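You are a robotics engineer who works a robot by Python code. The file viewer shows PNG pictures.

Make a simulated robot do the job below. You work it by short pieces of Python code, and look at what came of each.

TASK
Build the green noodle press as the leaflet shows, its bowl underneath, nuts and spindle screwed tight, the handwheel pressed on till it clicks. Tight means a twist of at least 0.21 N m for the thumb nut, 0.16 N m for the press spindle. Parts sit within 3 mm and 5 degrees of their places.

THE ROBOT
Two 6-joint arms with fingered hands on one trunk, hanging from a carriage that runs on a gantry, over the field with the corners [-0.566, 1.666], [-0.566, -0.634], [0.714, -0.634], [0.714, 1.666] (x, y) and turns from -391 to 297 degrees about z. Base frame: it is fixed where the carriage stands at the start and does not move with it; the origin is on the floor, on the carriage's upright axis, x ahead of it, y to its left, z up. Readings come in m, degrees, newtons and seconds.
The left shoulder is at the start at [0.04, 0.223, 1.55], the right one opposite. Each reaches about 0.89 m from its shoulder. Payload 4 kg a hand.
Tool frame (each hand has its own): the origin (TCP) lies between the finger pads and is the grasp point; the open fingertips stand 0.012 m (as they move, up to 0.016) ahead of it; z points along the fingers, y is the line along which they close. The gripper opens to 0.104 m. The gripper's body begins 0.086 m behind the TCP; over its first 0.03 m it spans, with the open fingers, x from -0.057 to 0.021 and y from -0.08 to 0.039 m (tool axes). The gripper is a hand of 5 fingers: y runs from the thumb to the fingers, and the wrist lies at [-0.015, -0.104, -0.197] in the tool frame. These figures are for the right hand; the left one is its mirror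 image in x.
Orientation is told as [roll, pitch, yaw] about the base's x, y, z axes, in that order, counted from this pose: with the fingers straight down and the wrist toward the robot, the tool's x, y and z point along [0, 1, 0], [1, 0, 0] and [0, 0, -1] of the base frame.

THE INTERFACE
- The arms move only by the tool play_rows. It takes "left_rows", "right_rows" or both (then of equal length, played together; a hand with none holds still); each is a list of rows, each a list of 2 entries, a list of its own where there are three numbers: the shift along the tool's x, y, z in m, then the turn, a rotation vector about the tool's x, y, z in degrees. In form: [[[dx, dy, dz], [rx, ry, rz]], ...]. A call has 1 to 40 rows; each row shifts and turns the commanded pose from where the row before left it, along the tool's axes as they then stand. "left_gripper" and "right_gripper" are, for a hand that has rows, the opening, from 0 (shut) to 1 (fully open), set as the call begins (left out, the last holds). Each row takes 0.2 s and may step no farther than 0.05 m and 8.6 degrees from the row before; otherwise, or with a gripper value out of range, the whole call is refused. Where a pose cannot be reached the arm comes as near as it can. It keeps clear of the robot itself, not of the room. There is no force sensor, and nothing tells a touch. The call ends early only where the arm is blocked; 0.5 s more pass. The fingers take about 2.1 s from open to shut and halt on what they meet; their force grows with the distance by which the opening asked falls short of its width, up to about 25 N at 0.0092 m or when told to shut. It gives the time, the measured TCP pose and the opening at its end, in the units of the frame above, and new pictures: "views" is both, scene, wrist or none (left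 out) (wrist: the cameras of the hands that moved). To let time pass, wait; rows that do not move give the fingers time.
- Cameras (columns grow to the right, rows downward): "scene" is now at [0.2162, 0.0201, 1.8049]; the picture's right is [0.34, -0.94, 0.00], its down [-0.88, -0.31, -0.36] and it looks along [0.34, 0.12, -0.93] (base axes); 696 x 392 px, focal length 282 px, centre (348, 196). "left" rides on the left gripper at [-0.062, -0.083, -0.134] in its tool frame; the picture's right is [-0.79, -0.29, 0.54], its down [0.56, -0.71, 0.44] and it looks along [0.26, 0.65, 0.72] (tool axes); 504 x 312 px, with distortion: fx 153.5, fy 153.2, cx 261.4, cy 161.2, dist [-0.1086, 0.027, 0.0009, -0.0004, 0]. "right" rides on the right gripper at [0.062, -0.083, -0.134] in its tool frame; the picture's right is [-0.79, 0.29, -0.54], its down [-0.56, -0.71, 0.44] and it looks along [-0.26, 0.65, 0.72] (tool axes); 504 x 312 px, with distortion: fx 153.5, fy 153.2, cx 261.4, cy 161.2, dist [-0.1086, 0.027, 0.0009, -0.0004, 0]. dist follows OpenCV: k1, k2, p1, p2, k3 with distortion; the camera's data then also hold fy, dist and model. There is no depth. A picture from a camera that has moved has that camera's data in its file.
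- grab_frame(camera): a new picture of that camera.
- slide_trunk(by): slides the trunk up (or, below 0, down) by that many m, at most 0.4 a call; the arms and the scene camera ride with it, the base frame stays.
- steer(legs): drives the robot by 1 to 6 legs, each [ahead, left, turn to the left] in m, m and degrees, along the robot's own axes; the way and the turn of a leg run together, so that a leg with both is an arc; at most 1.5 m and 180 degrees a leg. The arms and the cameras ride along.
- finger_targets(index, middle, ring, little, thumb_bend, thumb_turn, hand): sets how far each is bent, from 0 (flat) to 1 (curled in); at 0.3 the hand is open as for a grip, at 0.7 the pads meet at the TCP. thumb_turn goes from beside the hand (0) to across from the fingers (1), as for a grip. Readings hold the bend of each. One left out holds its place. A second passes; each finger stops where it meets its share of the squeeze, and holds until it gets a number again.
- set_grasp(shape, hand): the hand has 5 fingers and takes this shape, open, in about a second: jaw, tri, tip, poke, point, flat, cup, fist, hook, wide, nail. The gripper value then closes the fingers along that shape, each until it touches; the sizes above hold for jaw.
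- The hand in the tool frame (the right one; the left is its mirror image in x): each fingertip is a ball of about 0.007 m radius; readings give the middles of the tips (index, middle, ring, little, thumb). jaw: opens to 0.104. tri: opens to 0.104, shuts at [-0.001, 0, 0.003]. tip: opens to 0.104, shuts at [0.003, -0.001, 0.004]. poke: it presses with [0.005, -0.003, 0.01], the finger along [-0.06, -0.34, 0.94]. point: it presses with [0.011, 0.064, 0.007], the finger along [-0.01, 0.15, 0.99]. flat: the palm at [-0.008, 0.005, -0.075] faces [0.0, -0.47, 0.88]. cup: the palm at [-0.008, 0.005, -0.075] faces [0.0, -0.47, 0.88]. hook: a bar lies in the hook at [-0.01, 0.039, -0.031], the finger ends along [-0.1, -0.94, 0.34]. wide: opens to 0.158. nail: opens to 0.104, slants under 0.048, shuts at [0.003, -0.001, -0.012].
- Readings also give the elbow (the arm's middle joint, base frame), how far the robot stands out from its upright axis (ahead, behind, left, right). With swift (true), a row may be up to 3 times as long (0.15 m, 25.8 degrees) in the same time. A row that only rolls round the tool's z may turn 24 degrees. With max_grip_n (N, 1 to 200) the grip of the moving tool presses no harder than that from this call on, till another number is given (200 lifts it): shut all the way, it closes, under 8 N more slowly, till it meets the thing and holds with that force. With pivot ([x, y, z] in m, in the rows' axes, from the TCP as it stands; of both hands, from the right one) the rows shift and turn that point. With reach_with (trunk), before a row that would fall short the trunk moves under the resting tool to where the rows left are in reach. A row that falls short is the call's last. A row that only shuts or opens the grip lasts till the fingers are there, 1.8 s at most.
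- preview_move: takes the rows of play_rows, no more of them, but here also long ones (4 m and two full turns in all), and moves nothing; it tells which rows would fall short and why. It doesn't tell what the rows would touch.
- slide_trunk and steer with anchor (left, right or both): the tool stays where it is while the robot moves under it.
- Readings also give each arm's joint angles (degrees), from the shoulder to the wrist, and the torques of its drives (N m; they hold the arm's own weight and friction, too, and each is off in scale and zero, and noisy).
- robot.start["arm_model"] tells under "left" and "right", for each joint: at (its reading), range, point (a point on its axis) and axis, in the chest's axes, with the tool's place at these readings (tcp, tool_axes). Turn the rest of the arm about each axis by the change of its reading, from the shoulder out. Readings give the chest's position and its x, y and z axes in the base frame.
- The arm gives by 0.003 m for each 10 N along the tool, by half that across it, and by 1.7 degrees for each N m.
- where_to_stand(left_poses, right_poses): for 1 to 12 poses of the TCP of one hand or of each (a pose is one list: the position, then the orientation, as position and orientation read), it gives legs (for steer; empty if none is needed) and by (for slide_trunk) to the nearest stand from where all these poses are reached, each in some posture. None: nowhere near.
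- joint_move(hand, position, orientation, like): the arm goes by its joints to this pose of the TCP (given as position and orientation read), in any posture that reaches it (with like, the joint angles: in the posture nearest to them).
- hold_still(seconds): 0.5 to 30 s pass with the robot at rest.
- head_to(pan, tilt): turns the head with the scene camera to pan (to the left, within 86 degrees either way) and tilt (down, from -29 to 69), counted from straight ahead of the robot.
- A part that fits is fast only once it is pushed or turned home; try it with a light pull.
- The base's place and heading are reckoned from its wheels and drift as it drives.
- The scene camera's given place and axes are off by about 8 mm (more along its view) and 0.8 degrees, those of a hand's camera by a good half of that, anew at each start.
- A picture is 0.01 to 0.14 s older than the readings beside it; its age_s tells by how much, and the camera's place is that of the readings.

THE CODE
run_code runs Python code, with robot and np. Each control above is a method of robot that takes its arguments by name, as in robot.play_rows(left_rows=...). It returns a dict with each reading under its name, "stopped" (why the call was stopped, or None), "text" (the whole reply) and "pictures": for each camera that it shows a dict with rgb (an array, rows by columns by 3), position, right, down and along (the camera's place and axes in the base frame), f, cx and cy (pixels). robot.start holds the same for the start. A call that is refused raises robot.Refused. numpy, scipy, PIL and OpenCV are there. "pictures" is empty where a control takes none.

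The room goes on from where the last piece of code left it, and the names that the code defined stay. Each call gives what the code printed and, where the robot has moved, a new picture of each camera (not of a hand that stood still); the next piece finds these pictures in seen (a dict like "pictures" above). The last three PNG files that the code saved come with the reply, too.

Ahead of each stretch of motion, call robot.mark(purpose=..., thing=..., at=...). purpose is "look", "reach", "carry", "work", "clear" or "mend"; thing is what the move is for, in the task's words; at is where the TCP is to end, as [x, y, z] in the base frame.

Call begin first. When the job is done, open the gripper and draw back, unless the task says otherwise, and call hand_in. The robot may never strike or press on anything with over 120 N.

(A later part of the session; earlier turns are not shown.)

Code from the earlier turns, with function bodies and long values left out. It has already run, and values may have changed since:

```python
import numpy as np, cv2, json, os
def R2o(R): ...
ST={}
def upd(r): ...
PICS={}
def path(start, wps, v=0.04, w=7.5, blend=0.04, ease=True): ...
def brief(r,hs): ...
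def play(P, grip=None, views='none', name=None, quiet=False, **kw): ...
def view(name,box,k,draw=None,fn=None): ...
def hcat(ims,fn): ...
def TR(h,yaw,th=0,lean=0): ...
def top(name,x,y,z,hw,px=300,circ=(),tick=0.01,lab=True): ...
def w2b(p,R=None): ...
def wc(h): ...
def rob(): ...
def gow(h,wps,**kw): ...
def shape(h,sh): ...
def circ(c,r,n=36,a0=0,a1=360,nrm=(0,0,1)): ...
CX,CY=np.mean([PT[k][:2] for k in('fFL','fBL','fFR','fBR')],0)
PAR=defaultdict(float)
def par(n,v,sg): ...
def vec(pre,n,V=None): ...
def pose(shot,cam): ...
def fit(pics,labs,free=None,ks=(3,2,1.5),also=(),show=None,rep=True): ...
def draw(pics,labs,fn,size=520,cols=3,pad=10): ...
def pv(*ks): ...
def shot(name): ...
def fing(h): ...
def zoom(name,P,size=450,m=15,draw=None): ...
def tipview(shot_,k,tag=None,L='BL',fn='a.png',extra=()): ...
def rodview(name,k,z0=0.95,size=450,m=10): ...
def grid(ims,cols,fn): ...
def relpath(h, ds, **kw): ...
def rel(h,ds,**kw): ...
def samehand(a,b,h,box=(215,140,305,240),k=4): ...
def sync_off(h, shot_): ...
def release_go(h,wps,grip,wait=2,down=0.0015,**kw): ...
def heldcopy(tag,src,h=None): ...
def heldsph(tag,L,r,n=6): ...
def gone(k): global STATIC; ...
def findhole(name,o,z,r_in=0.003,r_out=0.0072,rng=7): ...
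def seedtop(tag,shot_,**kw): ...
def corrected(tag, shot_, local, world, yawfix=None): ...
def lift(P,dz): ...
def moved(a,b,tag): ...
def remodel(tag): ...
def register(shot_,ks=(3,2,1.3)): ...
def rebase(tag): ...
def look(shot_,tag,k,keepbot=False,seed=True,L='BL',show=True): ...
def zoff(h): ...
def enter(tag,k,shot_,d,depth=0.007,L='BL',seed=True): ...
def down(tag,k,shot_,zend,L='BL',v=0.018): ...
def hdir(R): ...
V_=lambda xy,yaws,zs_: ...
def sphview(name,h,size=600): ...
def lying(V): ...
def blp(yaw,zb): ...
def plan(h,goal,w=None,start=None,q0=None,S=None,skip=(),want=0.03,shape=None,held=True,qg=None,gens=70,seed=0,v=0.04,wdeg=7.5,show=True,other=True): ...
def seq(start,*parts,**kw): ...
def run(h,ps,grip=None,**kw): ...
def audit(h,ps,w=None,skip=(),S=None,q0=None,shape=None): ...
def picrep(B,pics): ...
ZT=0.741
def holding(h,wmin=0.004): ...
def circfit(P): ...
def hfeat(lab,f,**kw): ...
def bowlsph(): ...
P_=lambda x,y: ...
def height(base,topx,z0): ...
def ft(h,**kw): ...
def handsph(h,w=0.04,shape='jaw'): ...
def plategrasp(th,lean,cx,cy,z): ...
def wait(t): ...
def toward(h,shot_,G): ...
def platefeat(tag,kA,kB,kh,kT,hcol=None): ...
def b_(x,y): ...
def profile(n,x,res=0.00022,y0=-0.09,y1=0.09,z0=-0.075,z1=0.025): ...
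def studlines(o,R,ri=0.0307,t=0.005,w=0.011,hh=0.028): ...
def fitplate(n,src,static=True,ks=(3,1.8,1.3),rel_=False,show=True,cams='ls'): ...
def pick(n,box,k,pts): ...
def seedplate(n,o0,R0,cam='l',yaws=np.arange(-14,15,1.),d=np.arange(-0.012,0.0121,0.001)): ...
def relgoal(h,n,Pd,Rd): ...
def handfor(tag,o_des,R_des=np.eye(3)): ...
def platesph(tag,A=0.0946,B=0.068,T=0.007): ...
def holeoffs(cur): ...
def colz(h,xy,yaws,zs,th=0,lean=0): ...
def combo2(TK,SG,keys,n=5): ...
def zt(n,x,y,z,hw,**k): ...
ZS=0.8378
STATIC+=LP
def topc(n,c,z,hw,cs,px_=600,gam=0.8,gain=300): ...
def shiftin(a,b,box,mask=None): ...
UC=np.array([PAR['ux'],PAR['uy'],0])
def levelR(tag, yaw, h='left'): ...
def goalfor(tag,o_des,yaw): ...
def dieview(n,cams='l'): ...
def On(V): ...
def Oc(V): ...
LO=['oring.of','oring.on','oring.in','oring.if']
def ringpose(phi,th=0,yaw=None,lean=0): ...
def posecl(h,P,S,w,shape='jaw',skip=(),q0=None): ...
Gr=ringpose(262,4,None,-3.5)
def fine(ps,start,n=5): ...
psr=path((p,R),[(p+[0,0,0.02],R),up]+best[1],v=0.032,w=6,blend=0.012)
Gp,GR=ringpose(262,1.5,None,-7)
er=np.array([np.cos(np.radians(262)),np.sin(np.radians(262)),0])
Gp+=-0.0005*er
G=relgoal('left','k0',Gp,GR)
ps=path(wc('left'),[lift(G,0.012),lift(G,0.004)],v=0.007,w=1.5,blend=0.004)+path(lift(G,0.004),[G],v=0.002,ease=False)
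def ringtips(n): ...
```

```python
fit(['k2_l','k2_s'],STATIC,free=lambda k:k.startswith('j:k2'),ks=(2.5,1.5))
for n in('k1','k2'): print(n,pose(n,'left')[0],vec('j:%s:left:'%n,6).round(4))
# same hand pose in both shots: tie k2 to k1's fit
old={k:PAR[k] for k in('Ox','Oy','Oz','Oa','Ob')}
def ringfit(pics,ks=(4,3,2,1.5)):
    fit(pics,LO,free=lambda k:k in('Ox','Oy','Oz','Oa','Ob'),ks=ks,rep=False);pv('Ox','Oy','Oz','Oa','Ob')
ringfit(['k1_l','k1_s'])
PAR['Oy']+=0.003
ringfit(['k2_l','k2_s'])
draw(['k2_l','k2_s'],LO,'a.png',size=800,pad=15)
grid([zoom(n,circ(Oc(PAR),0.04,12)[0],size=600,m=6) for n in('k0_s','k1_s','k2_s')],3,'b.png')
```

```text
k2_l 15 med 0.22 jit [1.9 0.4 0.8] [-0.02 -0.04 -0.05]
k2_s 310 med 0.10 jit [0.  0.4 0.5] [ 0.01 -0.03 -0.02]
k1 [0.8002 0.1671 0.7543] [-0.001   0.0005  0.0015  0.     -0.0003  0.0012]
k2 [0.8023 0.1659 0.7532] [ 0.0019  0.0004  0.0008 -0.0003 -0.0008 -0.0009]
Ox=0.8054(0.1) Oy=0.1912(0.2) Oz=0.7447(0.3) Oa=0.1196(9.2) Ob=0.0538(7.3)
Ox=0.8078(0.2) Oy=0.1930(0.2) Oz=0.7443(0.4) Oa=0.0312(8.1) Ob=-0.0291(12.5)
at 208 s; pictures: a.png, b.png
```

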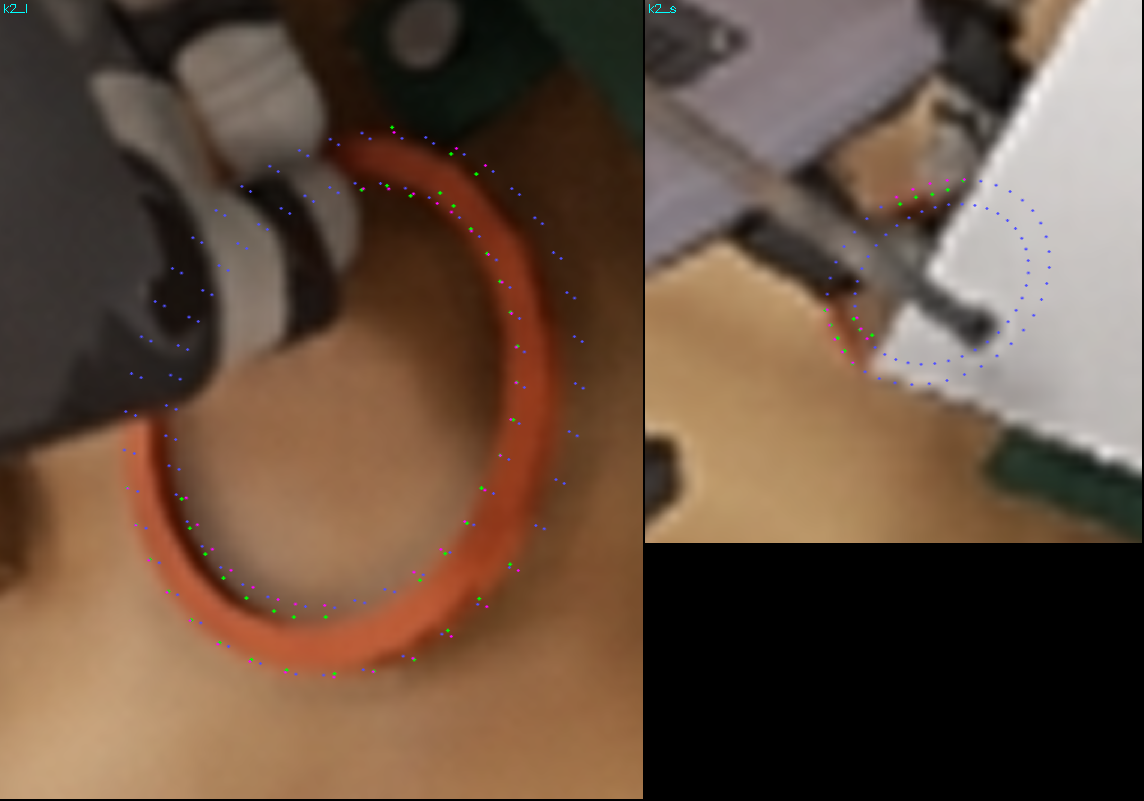

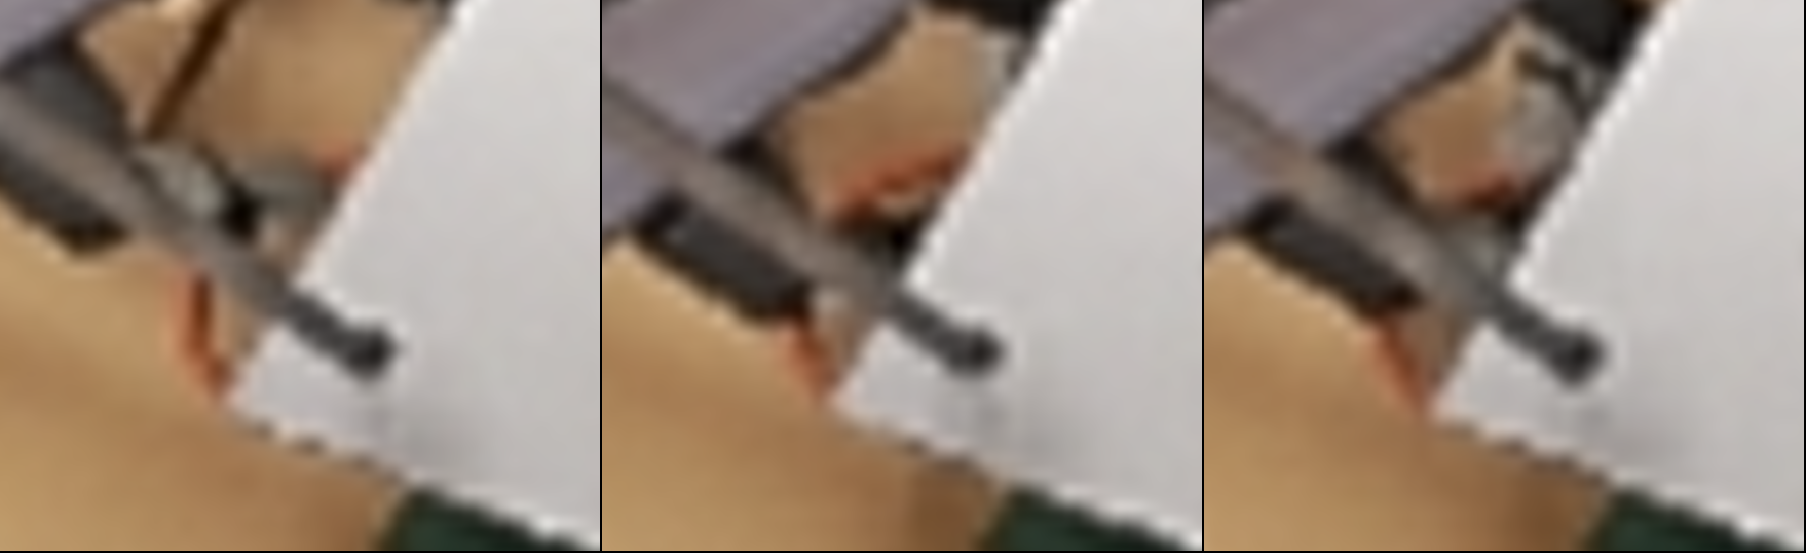

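```python
robot.mark(purpose='mend',thing='orange ring',at=[float(v) for v in w2b(np.array([0.812,0.221,0.745]))])
rel('left',[[0,0,0.028]],v=0.012)
shot('k3');fing('left');print(ST['right_fingertips'],ST['right_bend'])
fit(['k3_l','k3_s'],STATIC,free=lambda k:k.startswith('j:k3'),ks=(2.5,1.5))
par('Oa',0,0.005);par('Ob',0,0.005);par('Oz',ZT+0.003,0.0007);PAR['Ox'],PAR['Oy']=0.8075,0.194
ringfit(['k3_l','k3_s','k2_l'])
draw(['k3_l','k3_s'],LO,'a.png',size=800,pad=15)
```

```text
left t 208.9 p [0.8005 0.1648 0.7775] o [ -1.2  -6.9 -98.1] w 0.0002 | off mm [-2.2  0.4 -0.2] deg [0.23 0.04 0.13]
left w 0.0002 bend [0.75, 0.76, 0.4, 0.26, 0.65, 1.0] tips [[-5.3, -3.1, -3.6], [10.3, -3.8, -7.0], [-1.7, -12.2, 1.7]]
[[0.0083, 0.0282, 0.0043], [-0.0099, 0.0288, 0.0038], [-0.0258, -0.0066, -0.055], [-0.0425, -0.0105, -0.0619], [0.001, -0.0297, 0.003]] [0.53, 0.53, 0.95, 0.96, 0.52, 1.0]
k3_l 23 med 0.13 jit [ 2.  -0.6  1. ] [-0.01 -0.04 -0.03]
k3_s 307 med 0.12 jit [-0.1  0.4  0.6] [ 0.01 -0.03 -0.02]
Ox=0.8093(0.1) Oy=0.1920(0.1) Oz=0.7426(0.2) Oa=-0.0007(4.1) Ob=0.0055(4.1)
at 209 s; pictures: scene, left, a.png
```

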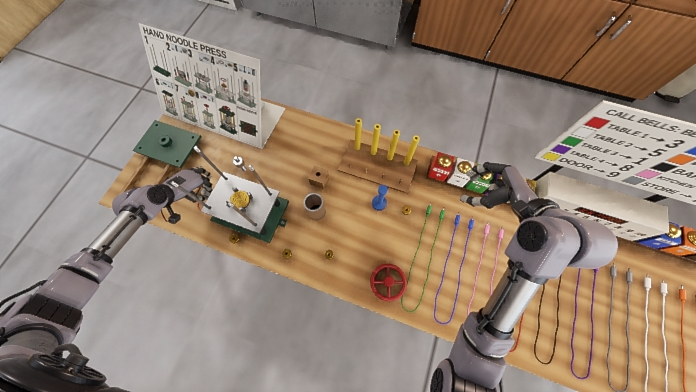

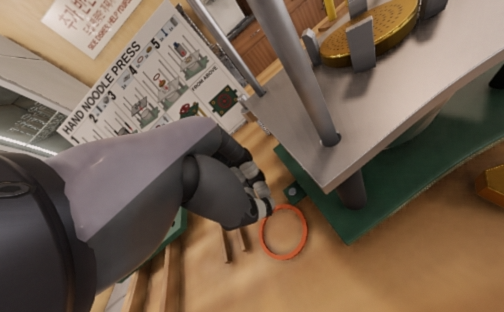

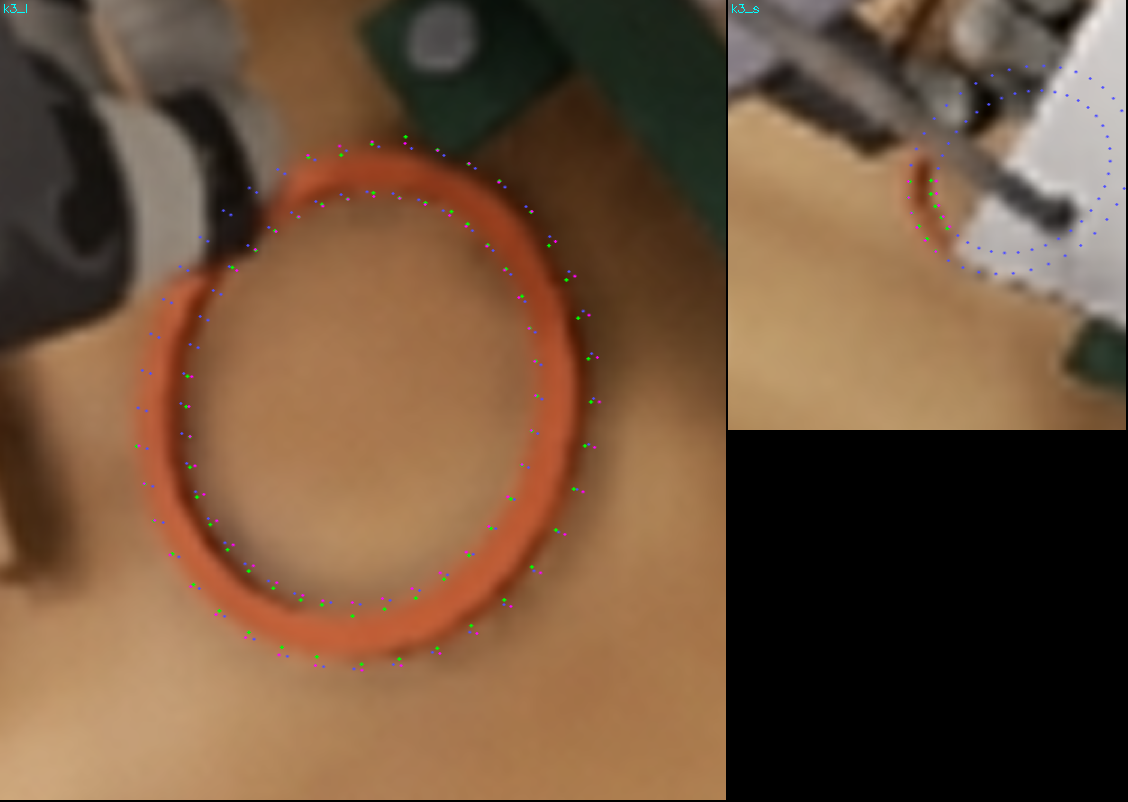

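```python
Rn=TR('left',-98);en=np.array([np.cos(np.radians(82)),np.sin(np.radians(82)),0])
Wn=np.array([PAR['Ox'],PAR['Oy']+0.0005,0])+0.027*en
Hn=(Wn-Rn@np.array([-0.003,-0.001,0])+[0,0,0.762],Rn)
print(posecl('left',lift(Hn,-0.022),rob(),0.02,'tip',skip=('oring','table','lug')))
shape('left','nail')
robot.mark(purpose='reach',thing='orange ring',at=[float(v) for v in w2b(Hn[0]-[0,0,0.02])])
r=gow('left',[(np.array([Hn[0][0],Hn[0][1]-0.01,0.774]),Rn),Hn],grip=0.15,v=0.008,w=1.2,max_grip_n=200)
fing('left');print(ST['left_fingertips'])
```

```text
(array([-16.,  46.,  72.,  79., -30., -43.]), 0.0, 50, [(0.0291, 'base', 'f0'), (0.0405, 'splate', 'palm')])
left nail [0.32, 0.91, 0.93, 0.92, 0.33, 0.98] [[-0.0114, 0.0561, 0.0037], [0.0101, -0.0052, -0.0433], [0.0257, -0.0069, -0.0517], [0.0422, -0.0099, -0.0562], [0.0003, -0.0581, 0.0018]] 0.0967
left t 212.3 p [0.815  0.2175 0.7613] o [ -0.2  -0.2 -98.3] w 0.0172 | off mm [-2.1 -0.2 -0.7] deg [-0.17  0.23 -0.26]
left w 0.0172 bend [0.74, 0.93, 0.95, 0.96, 0.5, 1.0] tips [[-7.0, 12.2, -13.0], [9.7, -3.0, -47.9], [-1.5, -16.1, -15.0]]
[[-0.007, 0.0122, -0.013], [0.0097, -0.003, -0.0479], [0.0262, -0.0066, -0.0562], [0.0426, -0.0099, -0.0609], [-0.0015, -0.0161, -0.015]]
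at 212 s; pictures: scene, left
```

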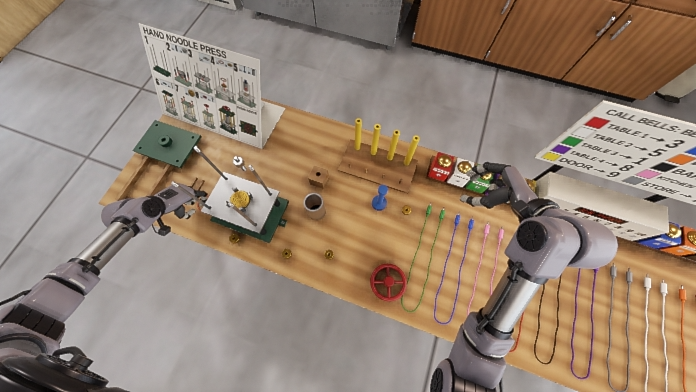

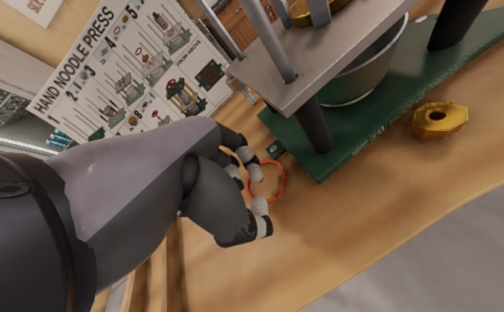

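```python
shot('k4')
fit(['k4_l','k4_s'],STATIC,free=lambda k:k.startswith('j:k4'),ks=(2.5,1.5))
fit(['k4_l'],STATIC+LO,free=lambda k:k.startswith('j:k4:left'),ks=(3,2,1.5))
draw(['k4_l'],LO,'a.png',size=800,pad=22)
ringtips('k4')
mid=np.array([-0.0036,-0.0015,-0.0135])
G=relgoal('left','k4',Wn+[0,-0.0003,ZT+0.0062]-Rn@mid,Rn);print(G[0],wc('left')[0],R2o(G[1]))
```

```text
k4_l 17 med 0.68 jit [ 0.5 -0.2  1.5] [-0.12 -0.05 -0.02]
k4_s 306 med 0.12 jit [-0.1  0.4  0.6] [ 0.   -0.04 -0.02]
k4_l 57 med 0.47 jit [1.2 0.2 1.5] [-0.03  0.13  0.06]
hand [0.8148 0.2183 0.7624]
 r 15.6 az 101 z 34.5  ring top there 1.4
 r 32.3 az 60 z 69.2  ring top there 1.4
 r 43.0 az 81 z 36.3  ring top there 1.4
[0.8174 0.2165 0.7333] [0.8159 0.2178 0.762 ] [  0.3865   0.24   -97.7726]
at 212 s; pictures: a.png
```

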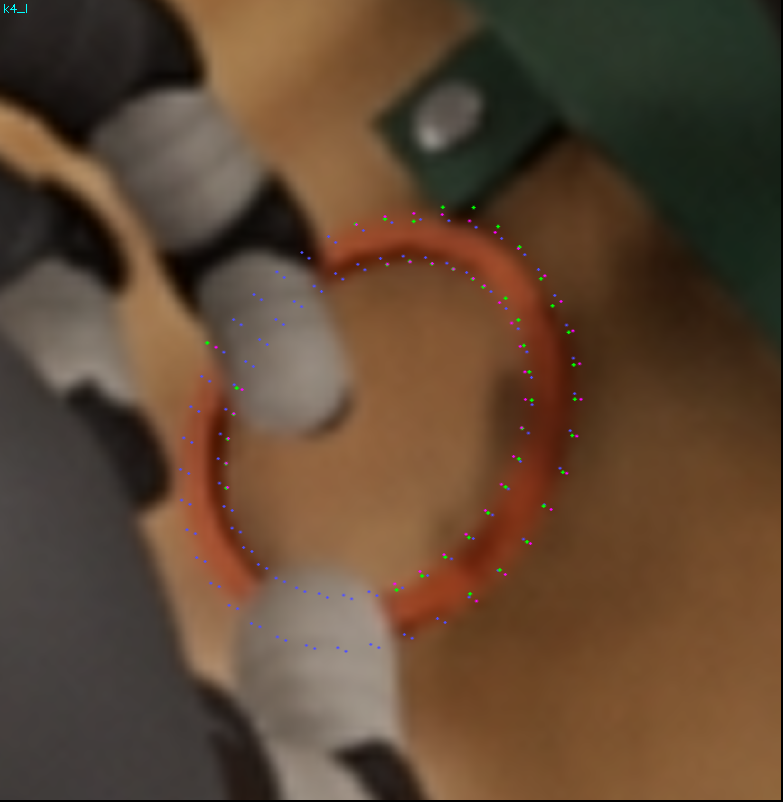

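```python
G=(G[0],Rn)
ps=path(wc('left'),[lift(G,0.012),lift(G,0.005)],v=0.01,blend=0.004)+path(lift(G,0.005),[G],v=0.0025,ease=False)
run('left',ps)
shot('k5');fing('left');print(ST['left_joint torques'],PICS['k4_l']['st']['left_joint torques'])
fit(['k5_l'],STATIC+LO,free=lambda k:k.startswith('j:k5:left'),ks=(3,2,1.5));ringtips('k5')
view('k5_l',(210,130,320,240),8,fn='a.png')
```

```text
left t 214.0 p [0.8174 0.2158 0.7358] o [ -0.2  -0.2 -98.3] w 0.0164 | off mm [-1.3 -0.5  2.5] deg [-0.17  0.23 -0.26]
left w 0.0164 bend [0.73, 0.93, 0.95, 0.96, 0.5, 1.0] tips [[-6.8, 14.2, -12.2], [10.0, -4.8, -46.2], [-0.1, -16.0, -13.5]]
[5.44, 14.06, -0.47, 3.61, -0.38, 0.31, -0.02] [4.28, 15.25, -0.6, 3.27, -0.61, 0.54, 0.01]
k5_l 42 med 0.39 jit [ 0.7  0.7 -0.1] [ 0.02 -0.02 -0.02]
hand [0.8166 0.2169 0.7355]
 r 12.0 az 97 z 6.8  ring top there 1.4
 r 33.7 az 57 z 40.6  ring top there 1.4
 r 41.9 az 77 z 7.9  ring top there 1.4
at 214 s; pictures: scene, left, a.png
```

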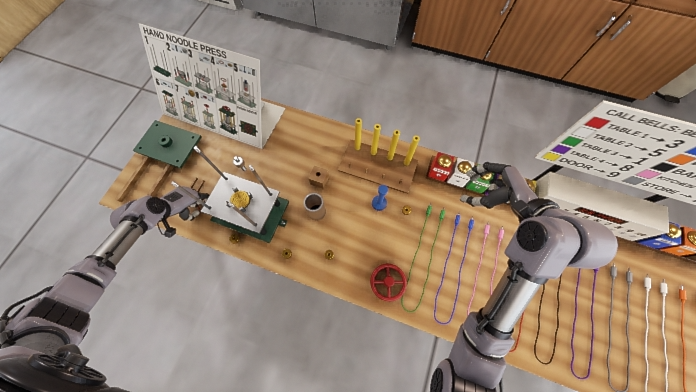

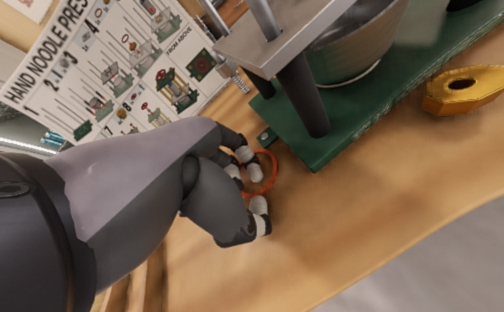

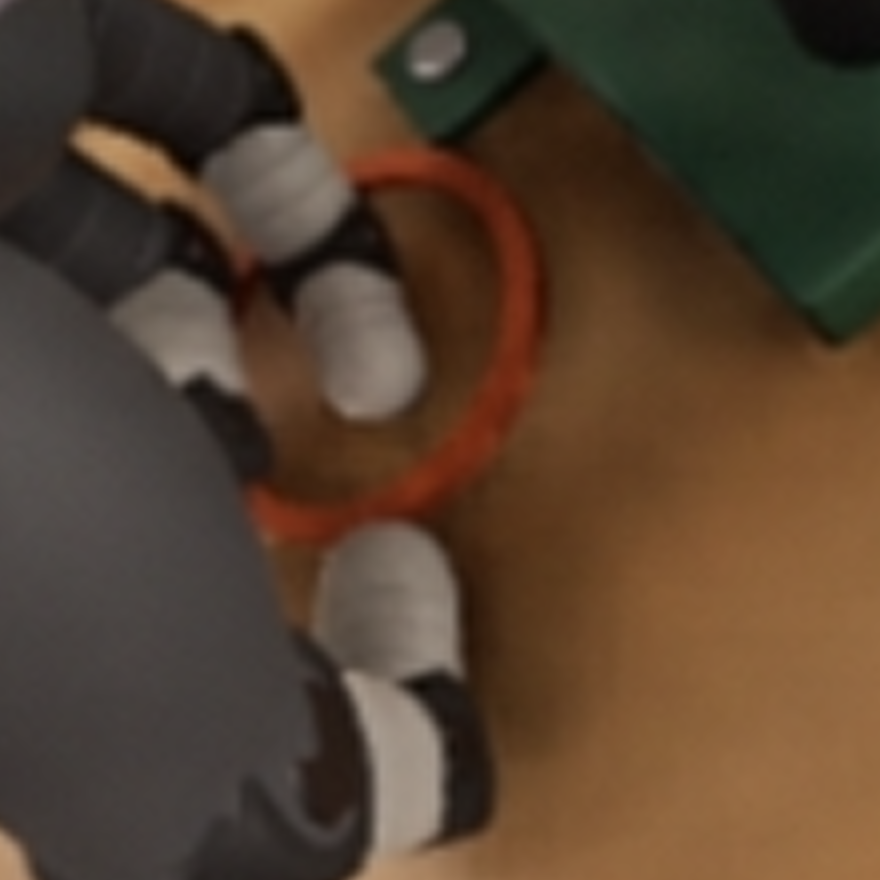

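```python
p,R=wc('left')
play({'left':[w2b(p-[0,0,0.0007],R)]},grip=0.0,max_grip_n=5)
fing('left');shot('k6')
robot.mark(purpose='carry',thing='orange ring',at=[float(v) for v in w2b(np.array([CX,CY+0.027,ZS+0.008]))])
p,R=wc('left')
play({'left':[w2b(p+[0,0,z],R) for z in(0.006,0.014,0.022)]})
fing('left');shot('k7')
hcat([view(n,(210,130,320,240),5.6) for n in('k5_l','k6_l','k7_l')],'a.png')
```

```text
left t 214.7 p [0.816  0.2157 0.7339] o [ -0.2  -0.2 -98.3] w 0.0072 | off mm [-2.7 -0.6  1.3] deg [-0.17  0.23 -0.26]
left w 0.0072 bend [0.75, 0.93, 0.95, 0.96, 0.52, 1.0] tips [[-6.8, 6.7, -11.0], [10.0, -4.8, -46.2], [0.2, -10.2, -14.5]]
left t 215.8 p [0.818  0.2168 0.7551] o [ -0.1  -0.1 -98.3] w 0.0 | off mm [-0.7  0.5  0.5] deg [-0.08  0.11 -0.26]
left w 0.0 bend [0.76, 0.97, 0.99, 0.99, 0.53, 1.0] tips [[-5.7, 4.0, -11.7], [9.6, -3.0, -52.6], [0.5, -8.8, -12.7]]
at 216 s; pictures: scene, left, a.png
```

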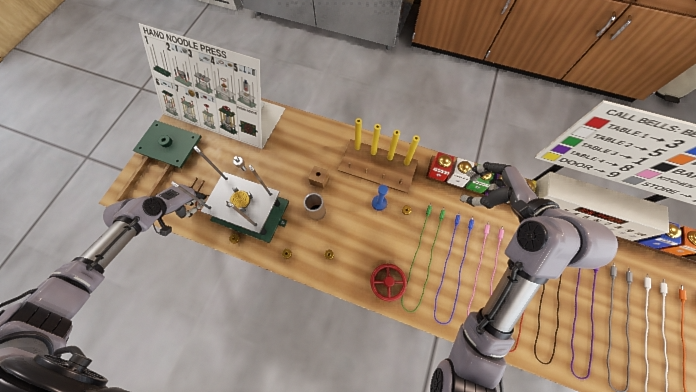

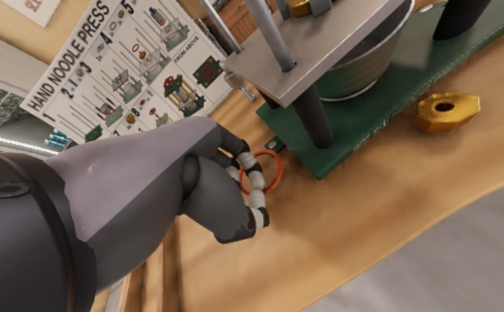

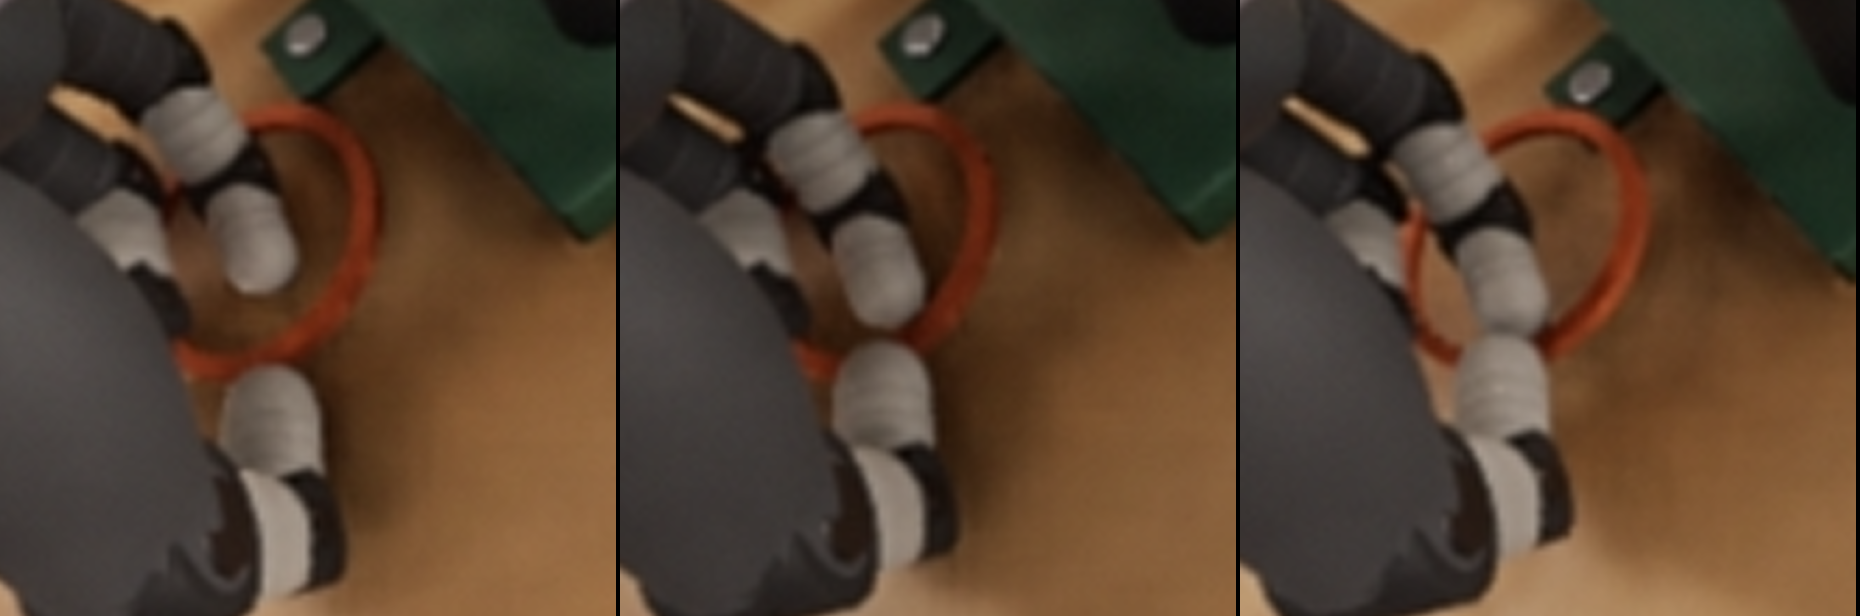

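```python
fit(['k7_l'],STATIC,free=lambda k:k.startswith('j:k7'),ks=(2.5,1.5));ringfit(['k7_l'],ks=(3,2,1.5))
p,R=wc('left')
Gz=(np.array([p[0],p[1]+0.0003,0.7305]),R)
robot.mark(purpose='mend',thing='orange ring',at=[float(v) for v in w2b(Gz[0])])
ps=[(p-[0,0,0.002],R),(p-[0,0,0.005],R)]+path((p-[0,0,0.005],R),[lift(Gz,0.005)],v=0.006,ease=False)+path(lift(Gz,0.005),[Gz],v=0.0025,ease=False)
run('left',ps,grip=0.15,max_grip_n=200)
shot('k8');fing('left');print(ST['left_joint torques'])
fit(['k8_l'],STATIC+LO,free=lambda k:k.startswith('j:k8:left'),ks=(3,2,1.5));ringtips('k8')
hcat([view(n,(210,130,320,240),7) for n in('k5_l','k8_l')],'a.png')
```

```text
k7_l 14 med 0.48 jit [1.5 0.7 0.5] [0.02 0.08 0.01]
Ox=0.8076(0.2) Oy=0.1898(0.9) Oz=0.7436(0.7) Oa=0.0013(5.0) Ob=0.0003(5.0)
left t 217.9 p [0.8187 0.2168 0.7336] o [ -0.2  -0.2 -98.3] w 0.0168 | off mm [0.  0.2 3.1] deg [-0.17  0.23 -0.26]
left w 0.0168 bend [0.73, 0.93, 0.95, 0.96, 0.5, 1.0] tips [[-6.5, 14.3, -12.0], [9.2, -3.6, -46.5], [-1.1, -15.2, -14.0]]
[3.66, 13.69, -0.44, 2.59, -0.57, 0.54, -0.15]
k8_l 44 med 0.50 jit [ 1.9 -0.9  1.6] [ 0.06 -0.01 -0.07]
hand [0.819  0.2159 0.7352]
 r 13.2 az 77 z 6.3  ring top there 2.6
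 r 35.4 az 53 z 40.7  ring top there 2.6
 r 43.2 az 73 z 8.2  ring top there 2.6
at 218 s; pictures: scene, left, a.png
```

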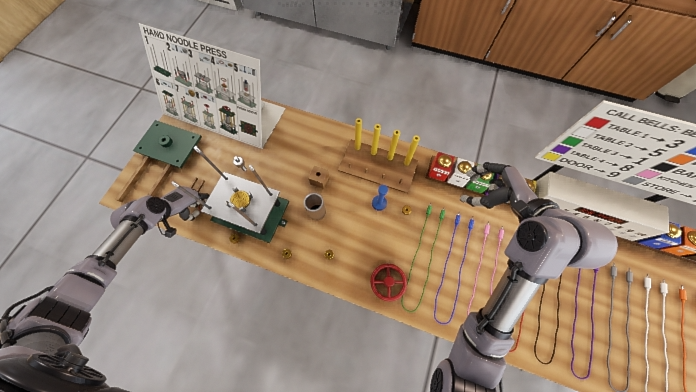

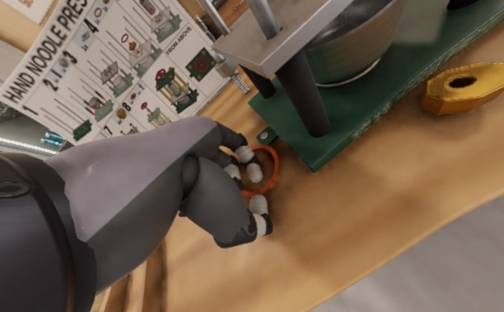

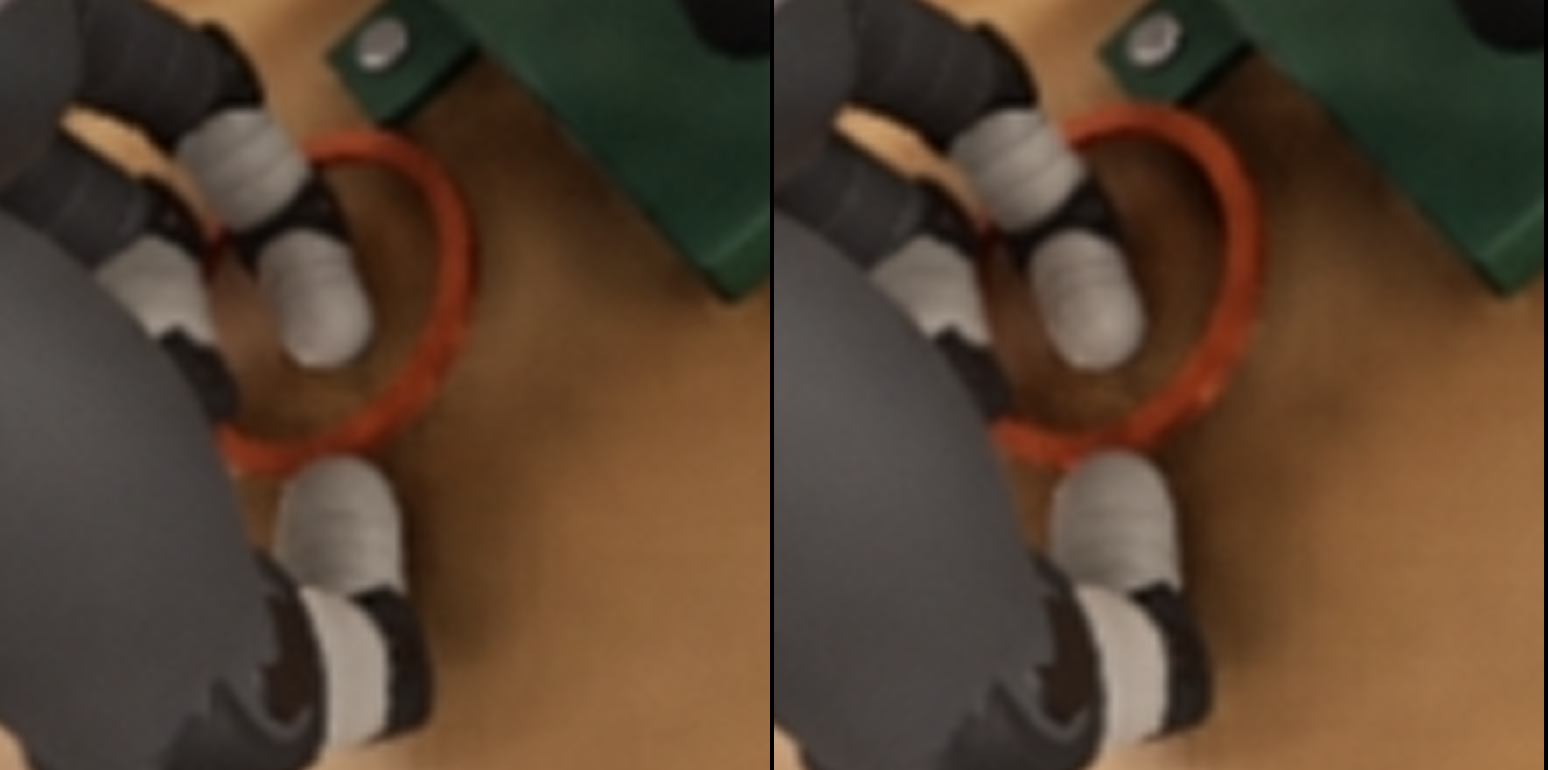

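```python
r=robot.play_rows(left_rows=[[[0,0,0],[0,0,0]]],left_gripper=0.0,max_grip_n=5);upd(r);brief(r,['left'])
fing('left');shot('k9');print(ST['left_joint torques'])
hcat([view(n,(210,130,320,240),7) for n in('k8_l','k9_l')],'a.png')
```

```text
left t 218.6 p [0.818 0.215 0.734] o [ -0.2  -0.3 -98.3] w 0.0068 | off mm [-0.7 -1.6  3.5] deg [-0.27  0.24 -0.26]
left w 0.0068 bend [0.75, 0.93, 0.95, 0.96, 0.53, 1.0] tips [[-7.0, 6.9, -11.8], [9.2, -3.6, -46.5], [-1.3, -10.8, -13.4]]
[3.42, 12.71, -0.55, 2.03, -0.62, 0.2, -0.18]
at 219 s; pictures: scene, left, a.png
```

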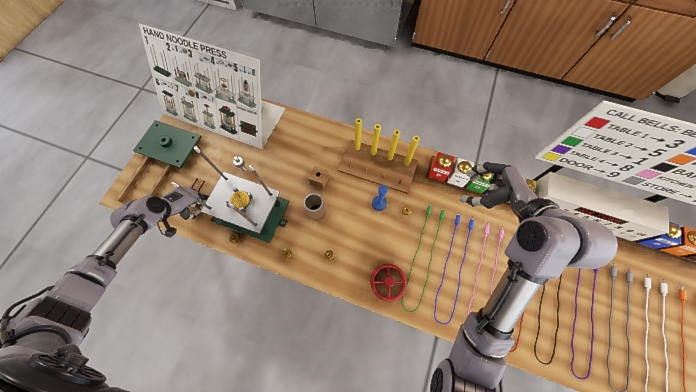

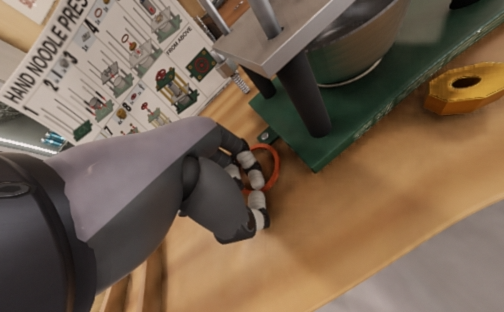

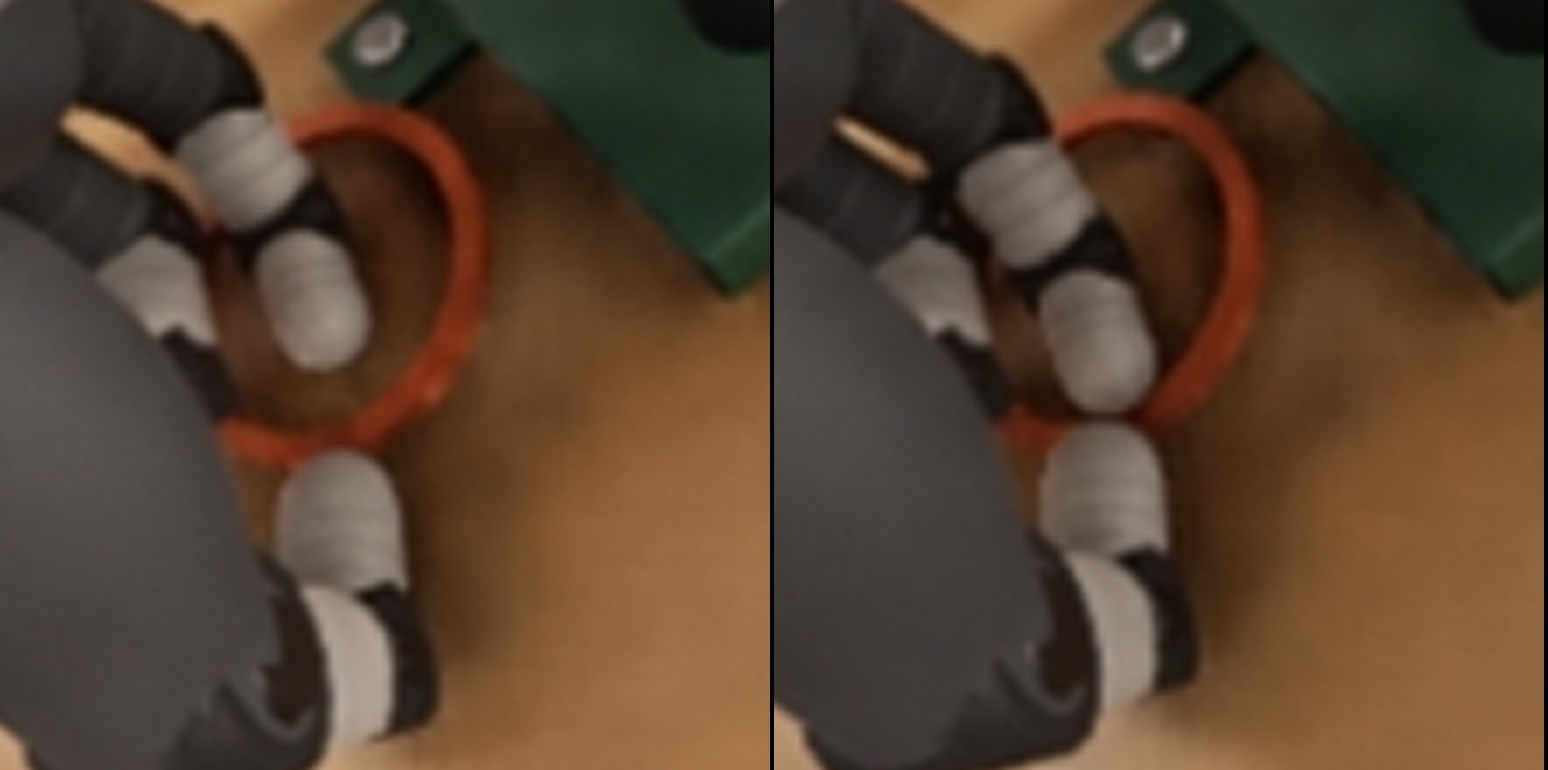

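```python
robot.mark(purpose='carry',thing='orange ring',at=[float(v) for v in w2b(np.array([CX,CY+0.027,ZS+0.008]))])
p,R=wc('left')
play({'left':[w2b(p+[0,0,z],R) for z in(0.0015,0.003,0.0045,0.006,0.0075)]})
fing('left');shot('l0');print(ST['left_joint torques'])
hcat([view(n,(210,130,320,240),7) for n in('k9_l','l0_l')],'a.png')
```

```text
left t 220.0 p [0.8184 0.2184 0.7385] o [ -0.1  -0.2 -98.3] w 0.0 | off mm [-0.3  1.8  0.5] deg [-0.18  0.13 -0.26]
left w 0.0 bend [0.76, 0.99, 1.0, 1.0, 0.52, 1.0] tips [[-6.1, 3.8, -12.5], [10.1, -3.2, -56.1], [-0.1, -8.7, -14.0]]
[4.86, 15.52, -0.59, 3.4, -0.46, 0.48, -0.05]
at 220 s; pictures: scene, left, a.png
```

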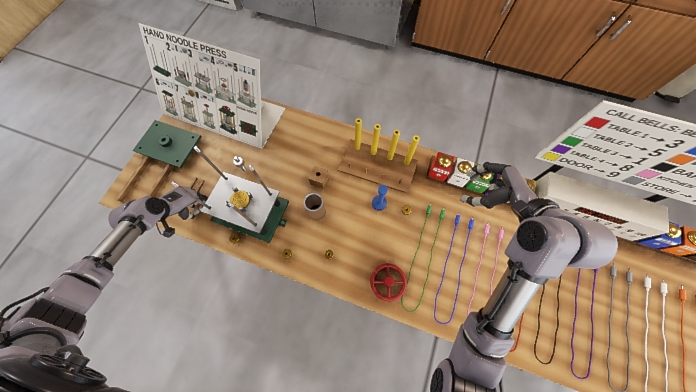

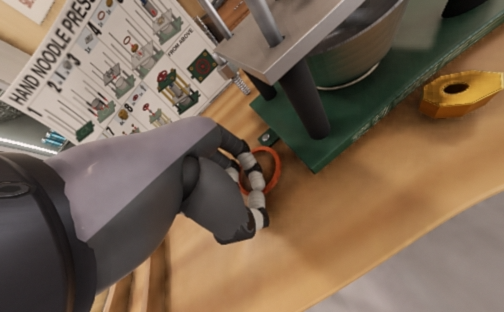

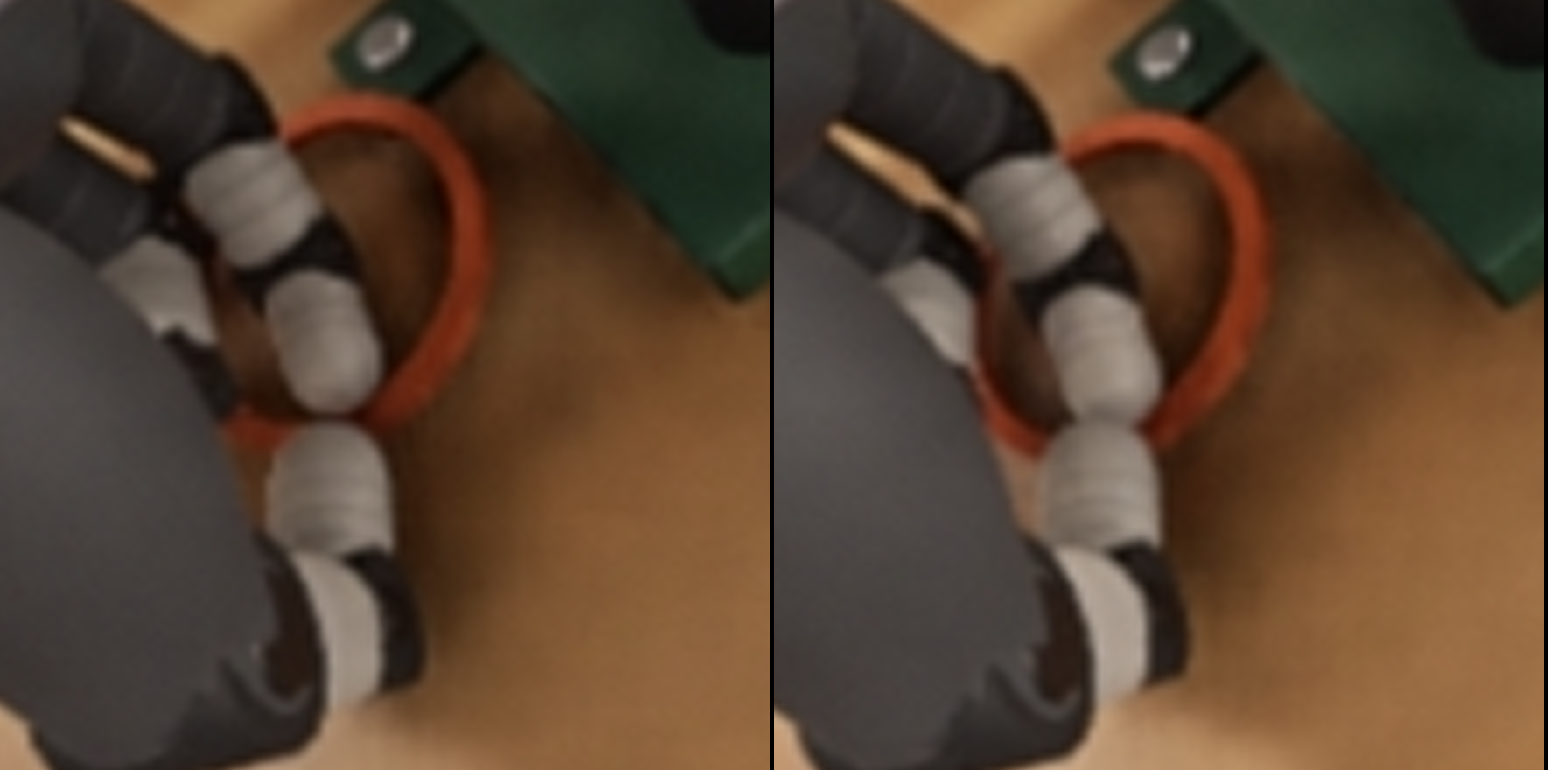

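```python
fit(['l0_l'],STATIC,free=lambda k:k.startswith('j:l0'),ks=(2.5,1.5))
par('Oa',0.03,0.06);par('Ob',0.02,0.06);par('Oz',ZT+0.004,0.002)
for n in('k5','k8','k9','l0'):
    PAR['Ox'],PAR['Oy']=0.808,0.191;print(n,end=' ');ringfit([n+'_l'],ks=(3,2,1.5))
ims=[top(n,0.85,0.16,ZT+0.005,0.06,px=600) for n in('k0_l','k3_l','i5_l','h8_l','h8_s','l0_s')]
grid(ims,3,'a.png')
grid([top(n,0.81,0.30,ZT,0.08,px=600) for n in('k7_l','l0_l','l0_s')],3,'b.png')
```

```text
l0_l 6 med 0.63 jit [-0.4  0.3  0. ] [ 0.   -0.01 -0.01]
k5 Ox=0.8091(0.2) Oy=0.1920(1.0) Oz=0.7417(1.3) Oa=0.0500(19.9) Ob=-0.0074(14.0)
k8 Ox=0.8073(0.1) Oy=0.1913(0.6) Oz=0.7431(0.7) Oa=0.1532(11.9) Ob=0.0454(10.6)
k9 Ox=0.8050(0.1) Oy=0.1903(0.6) Oz=0.7442(0.9) Oa=0.0317(20.1) Ob=0.0529(10.7)
l0 Ox=0.8061(0.2) Oy=0.1882(0.8) Oz=0.7412(1.1) Oa=-0.0259(22.2) Ob=0.0531(11.8)
at 220 s; pictures: a.png, b.png
```

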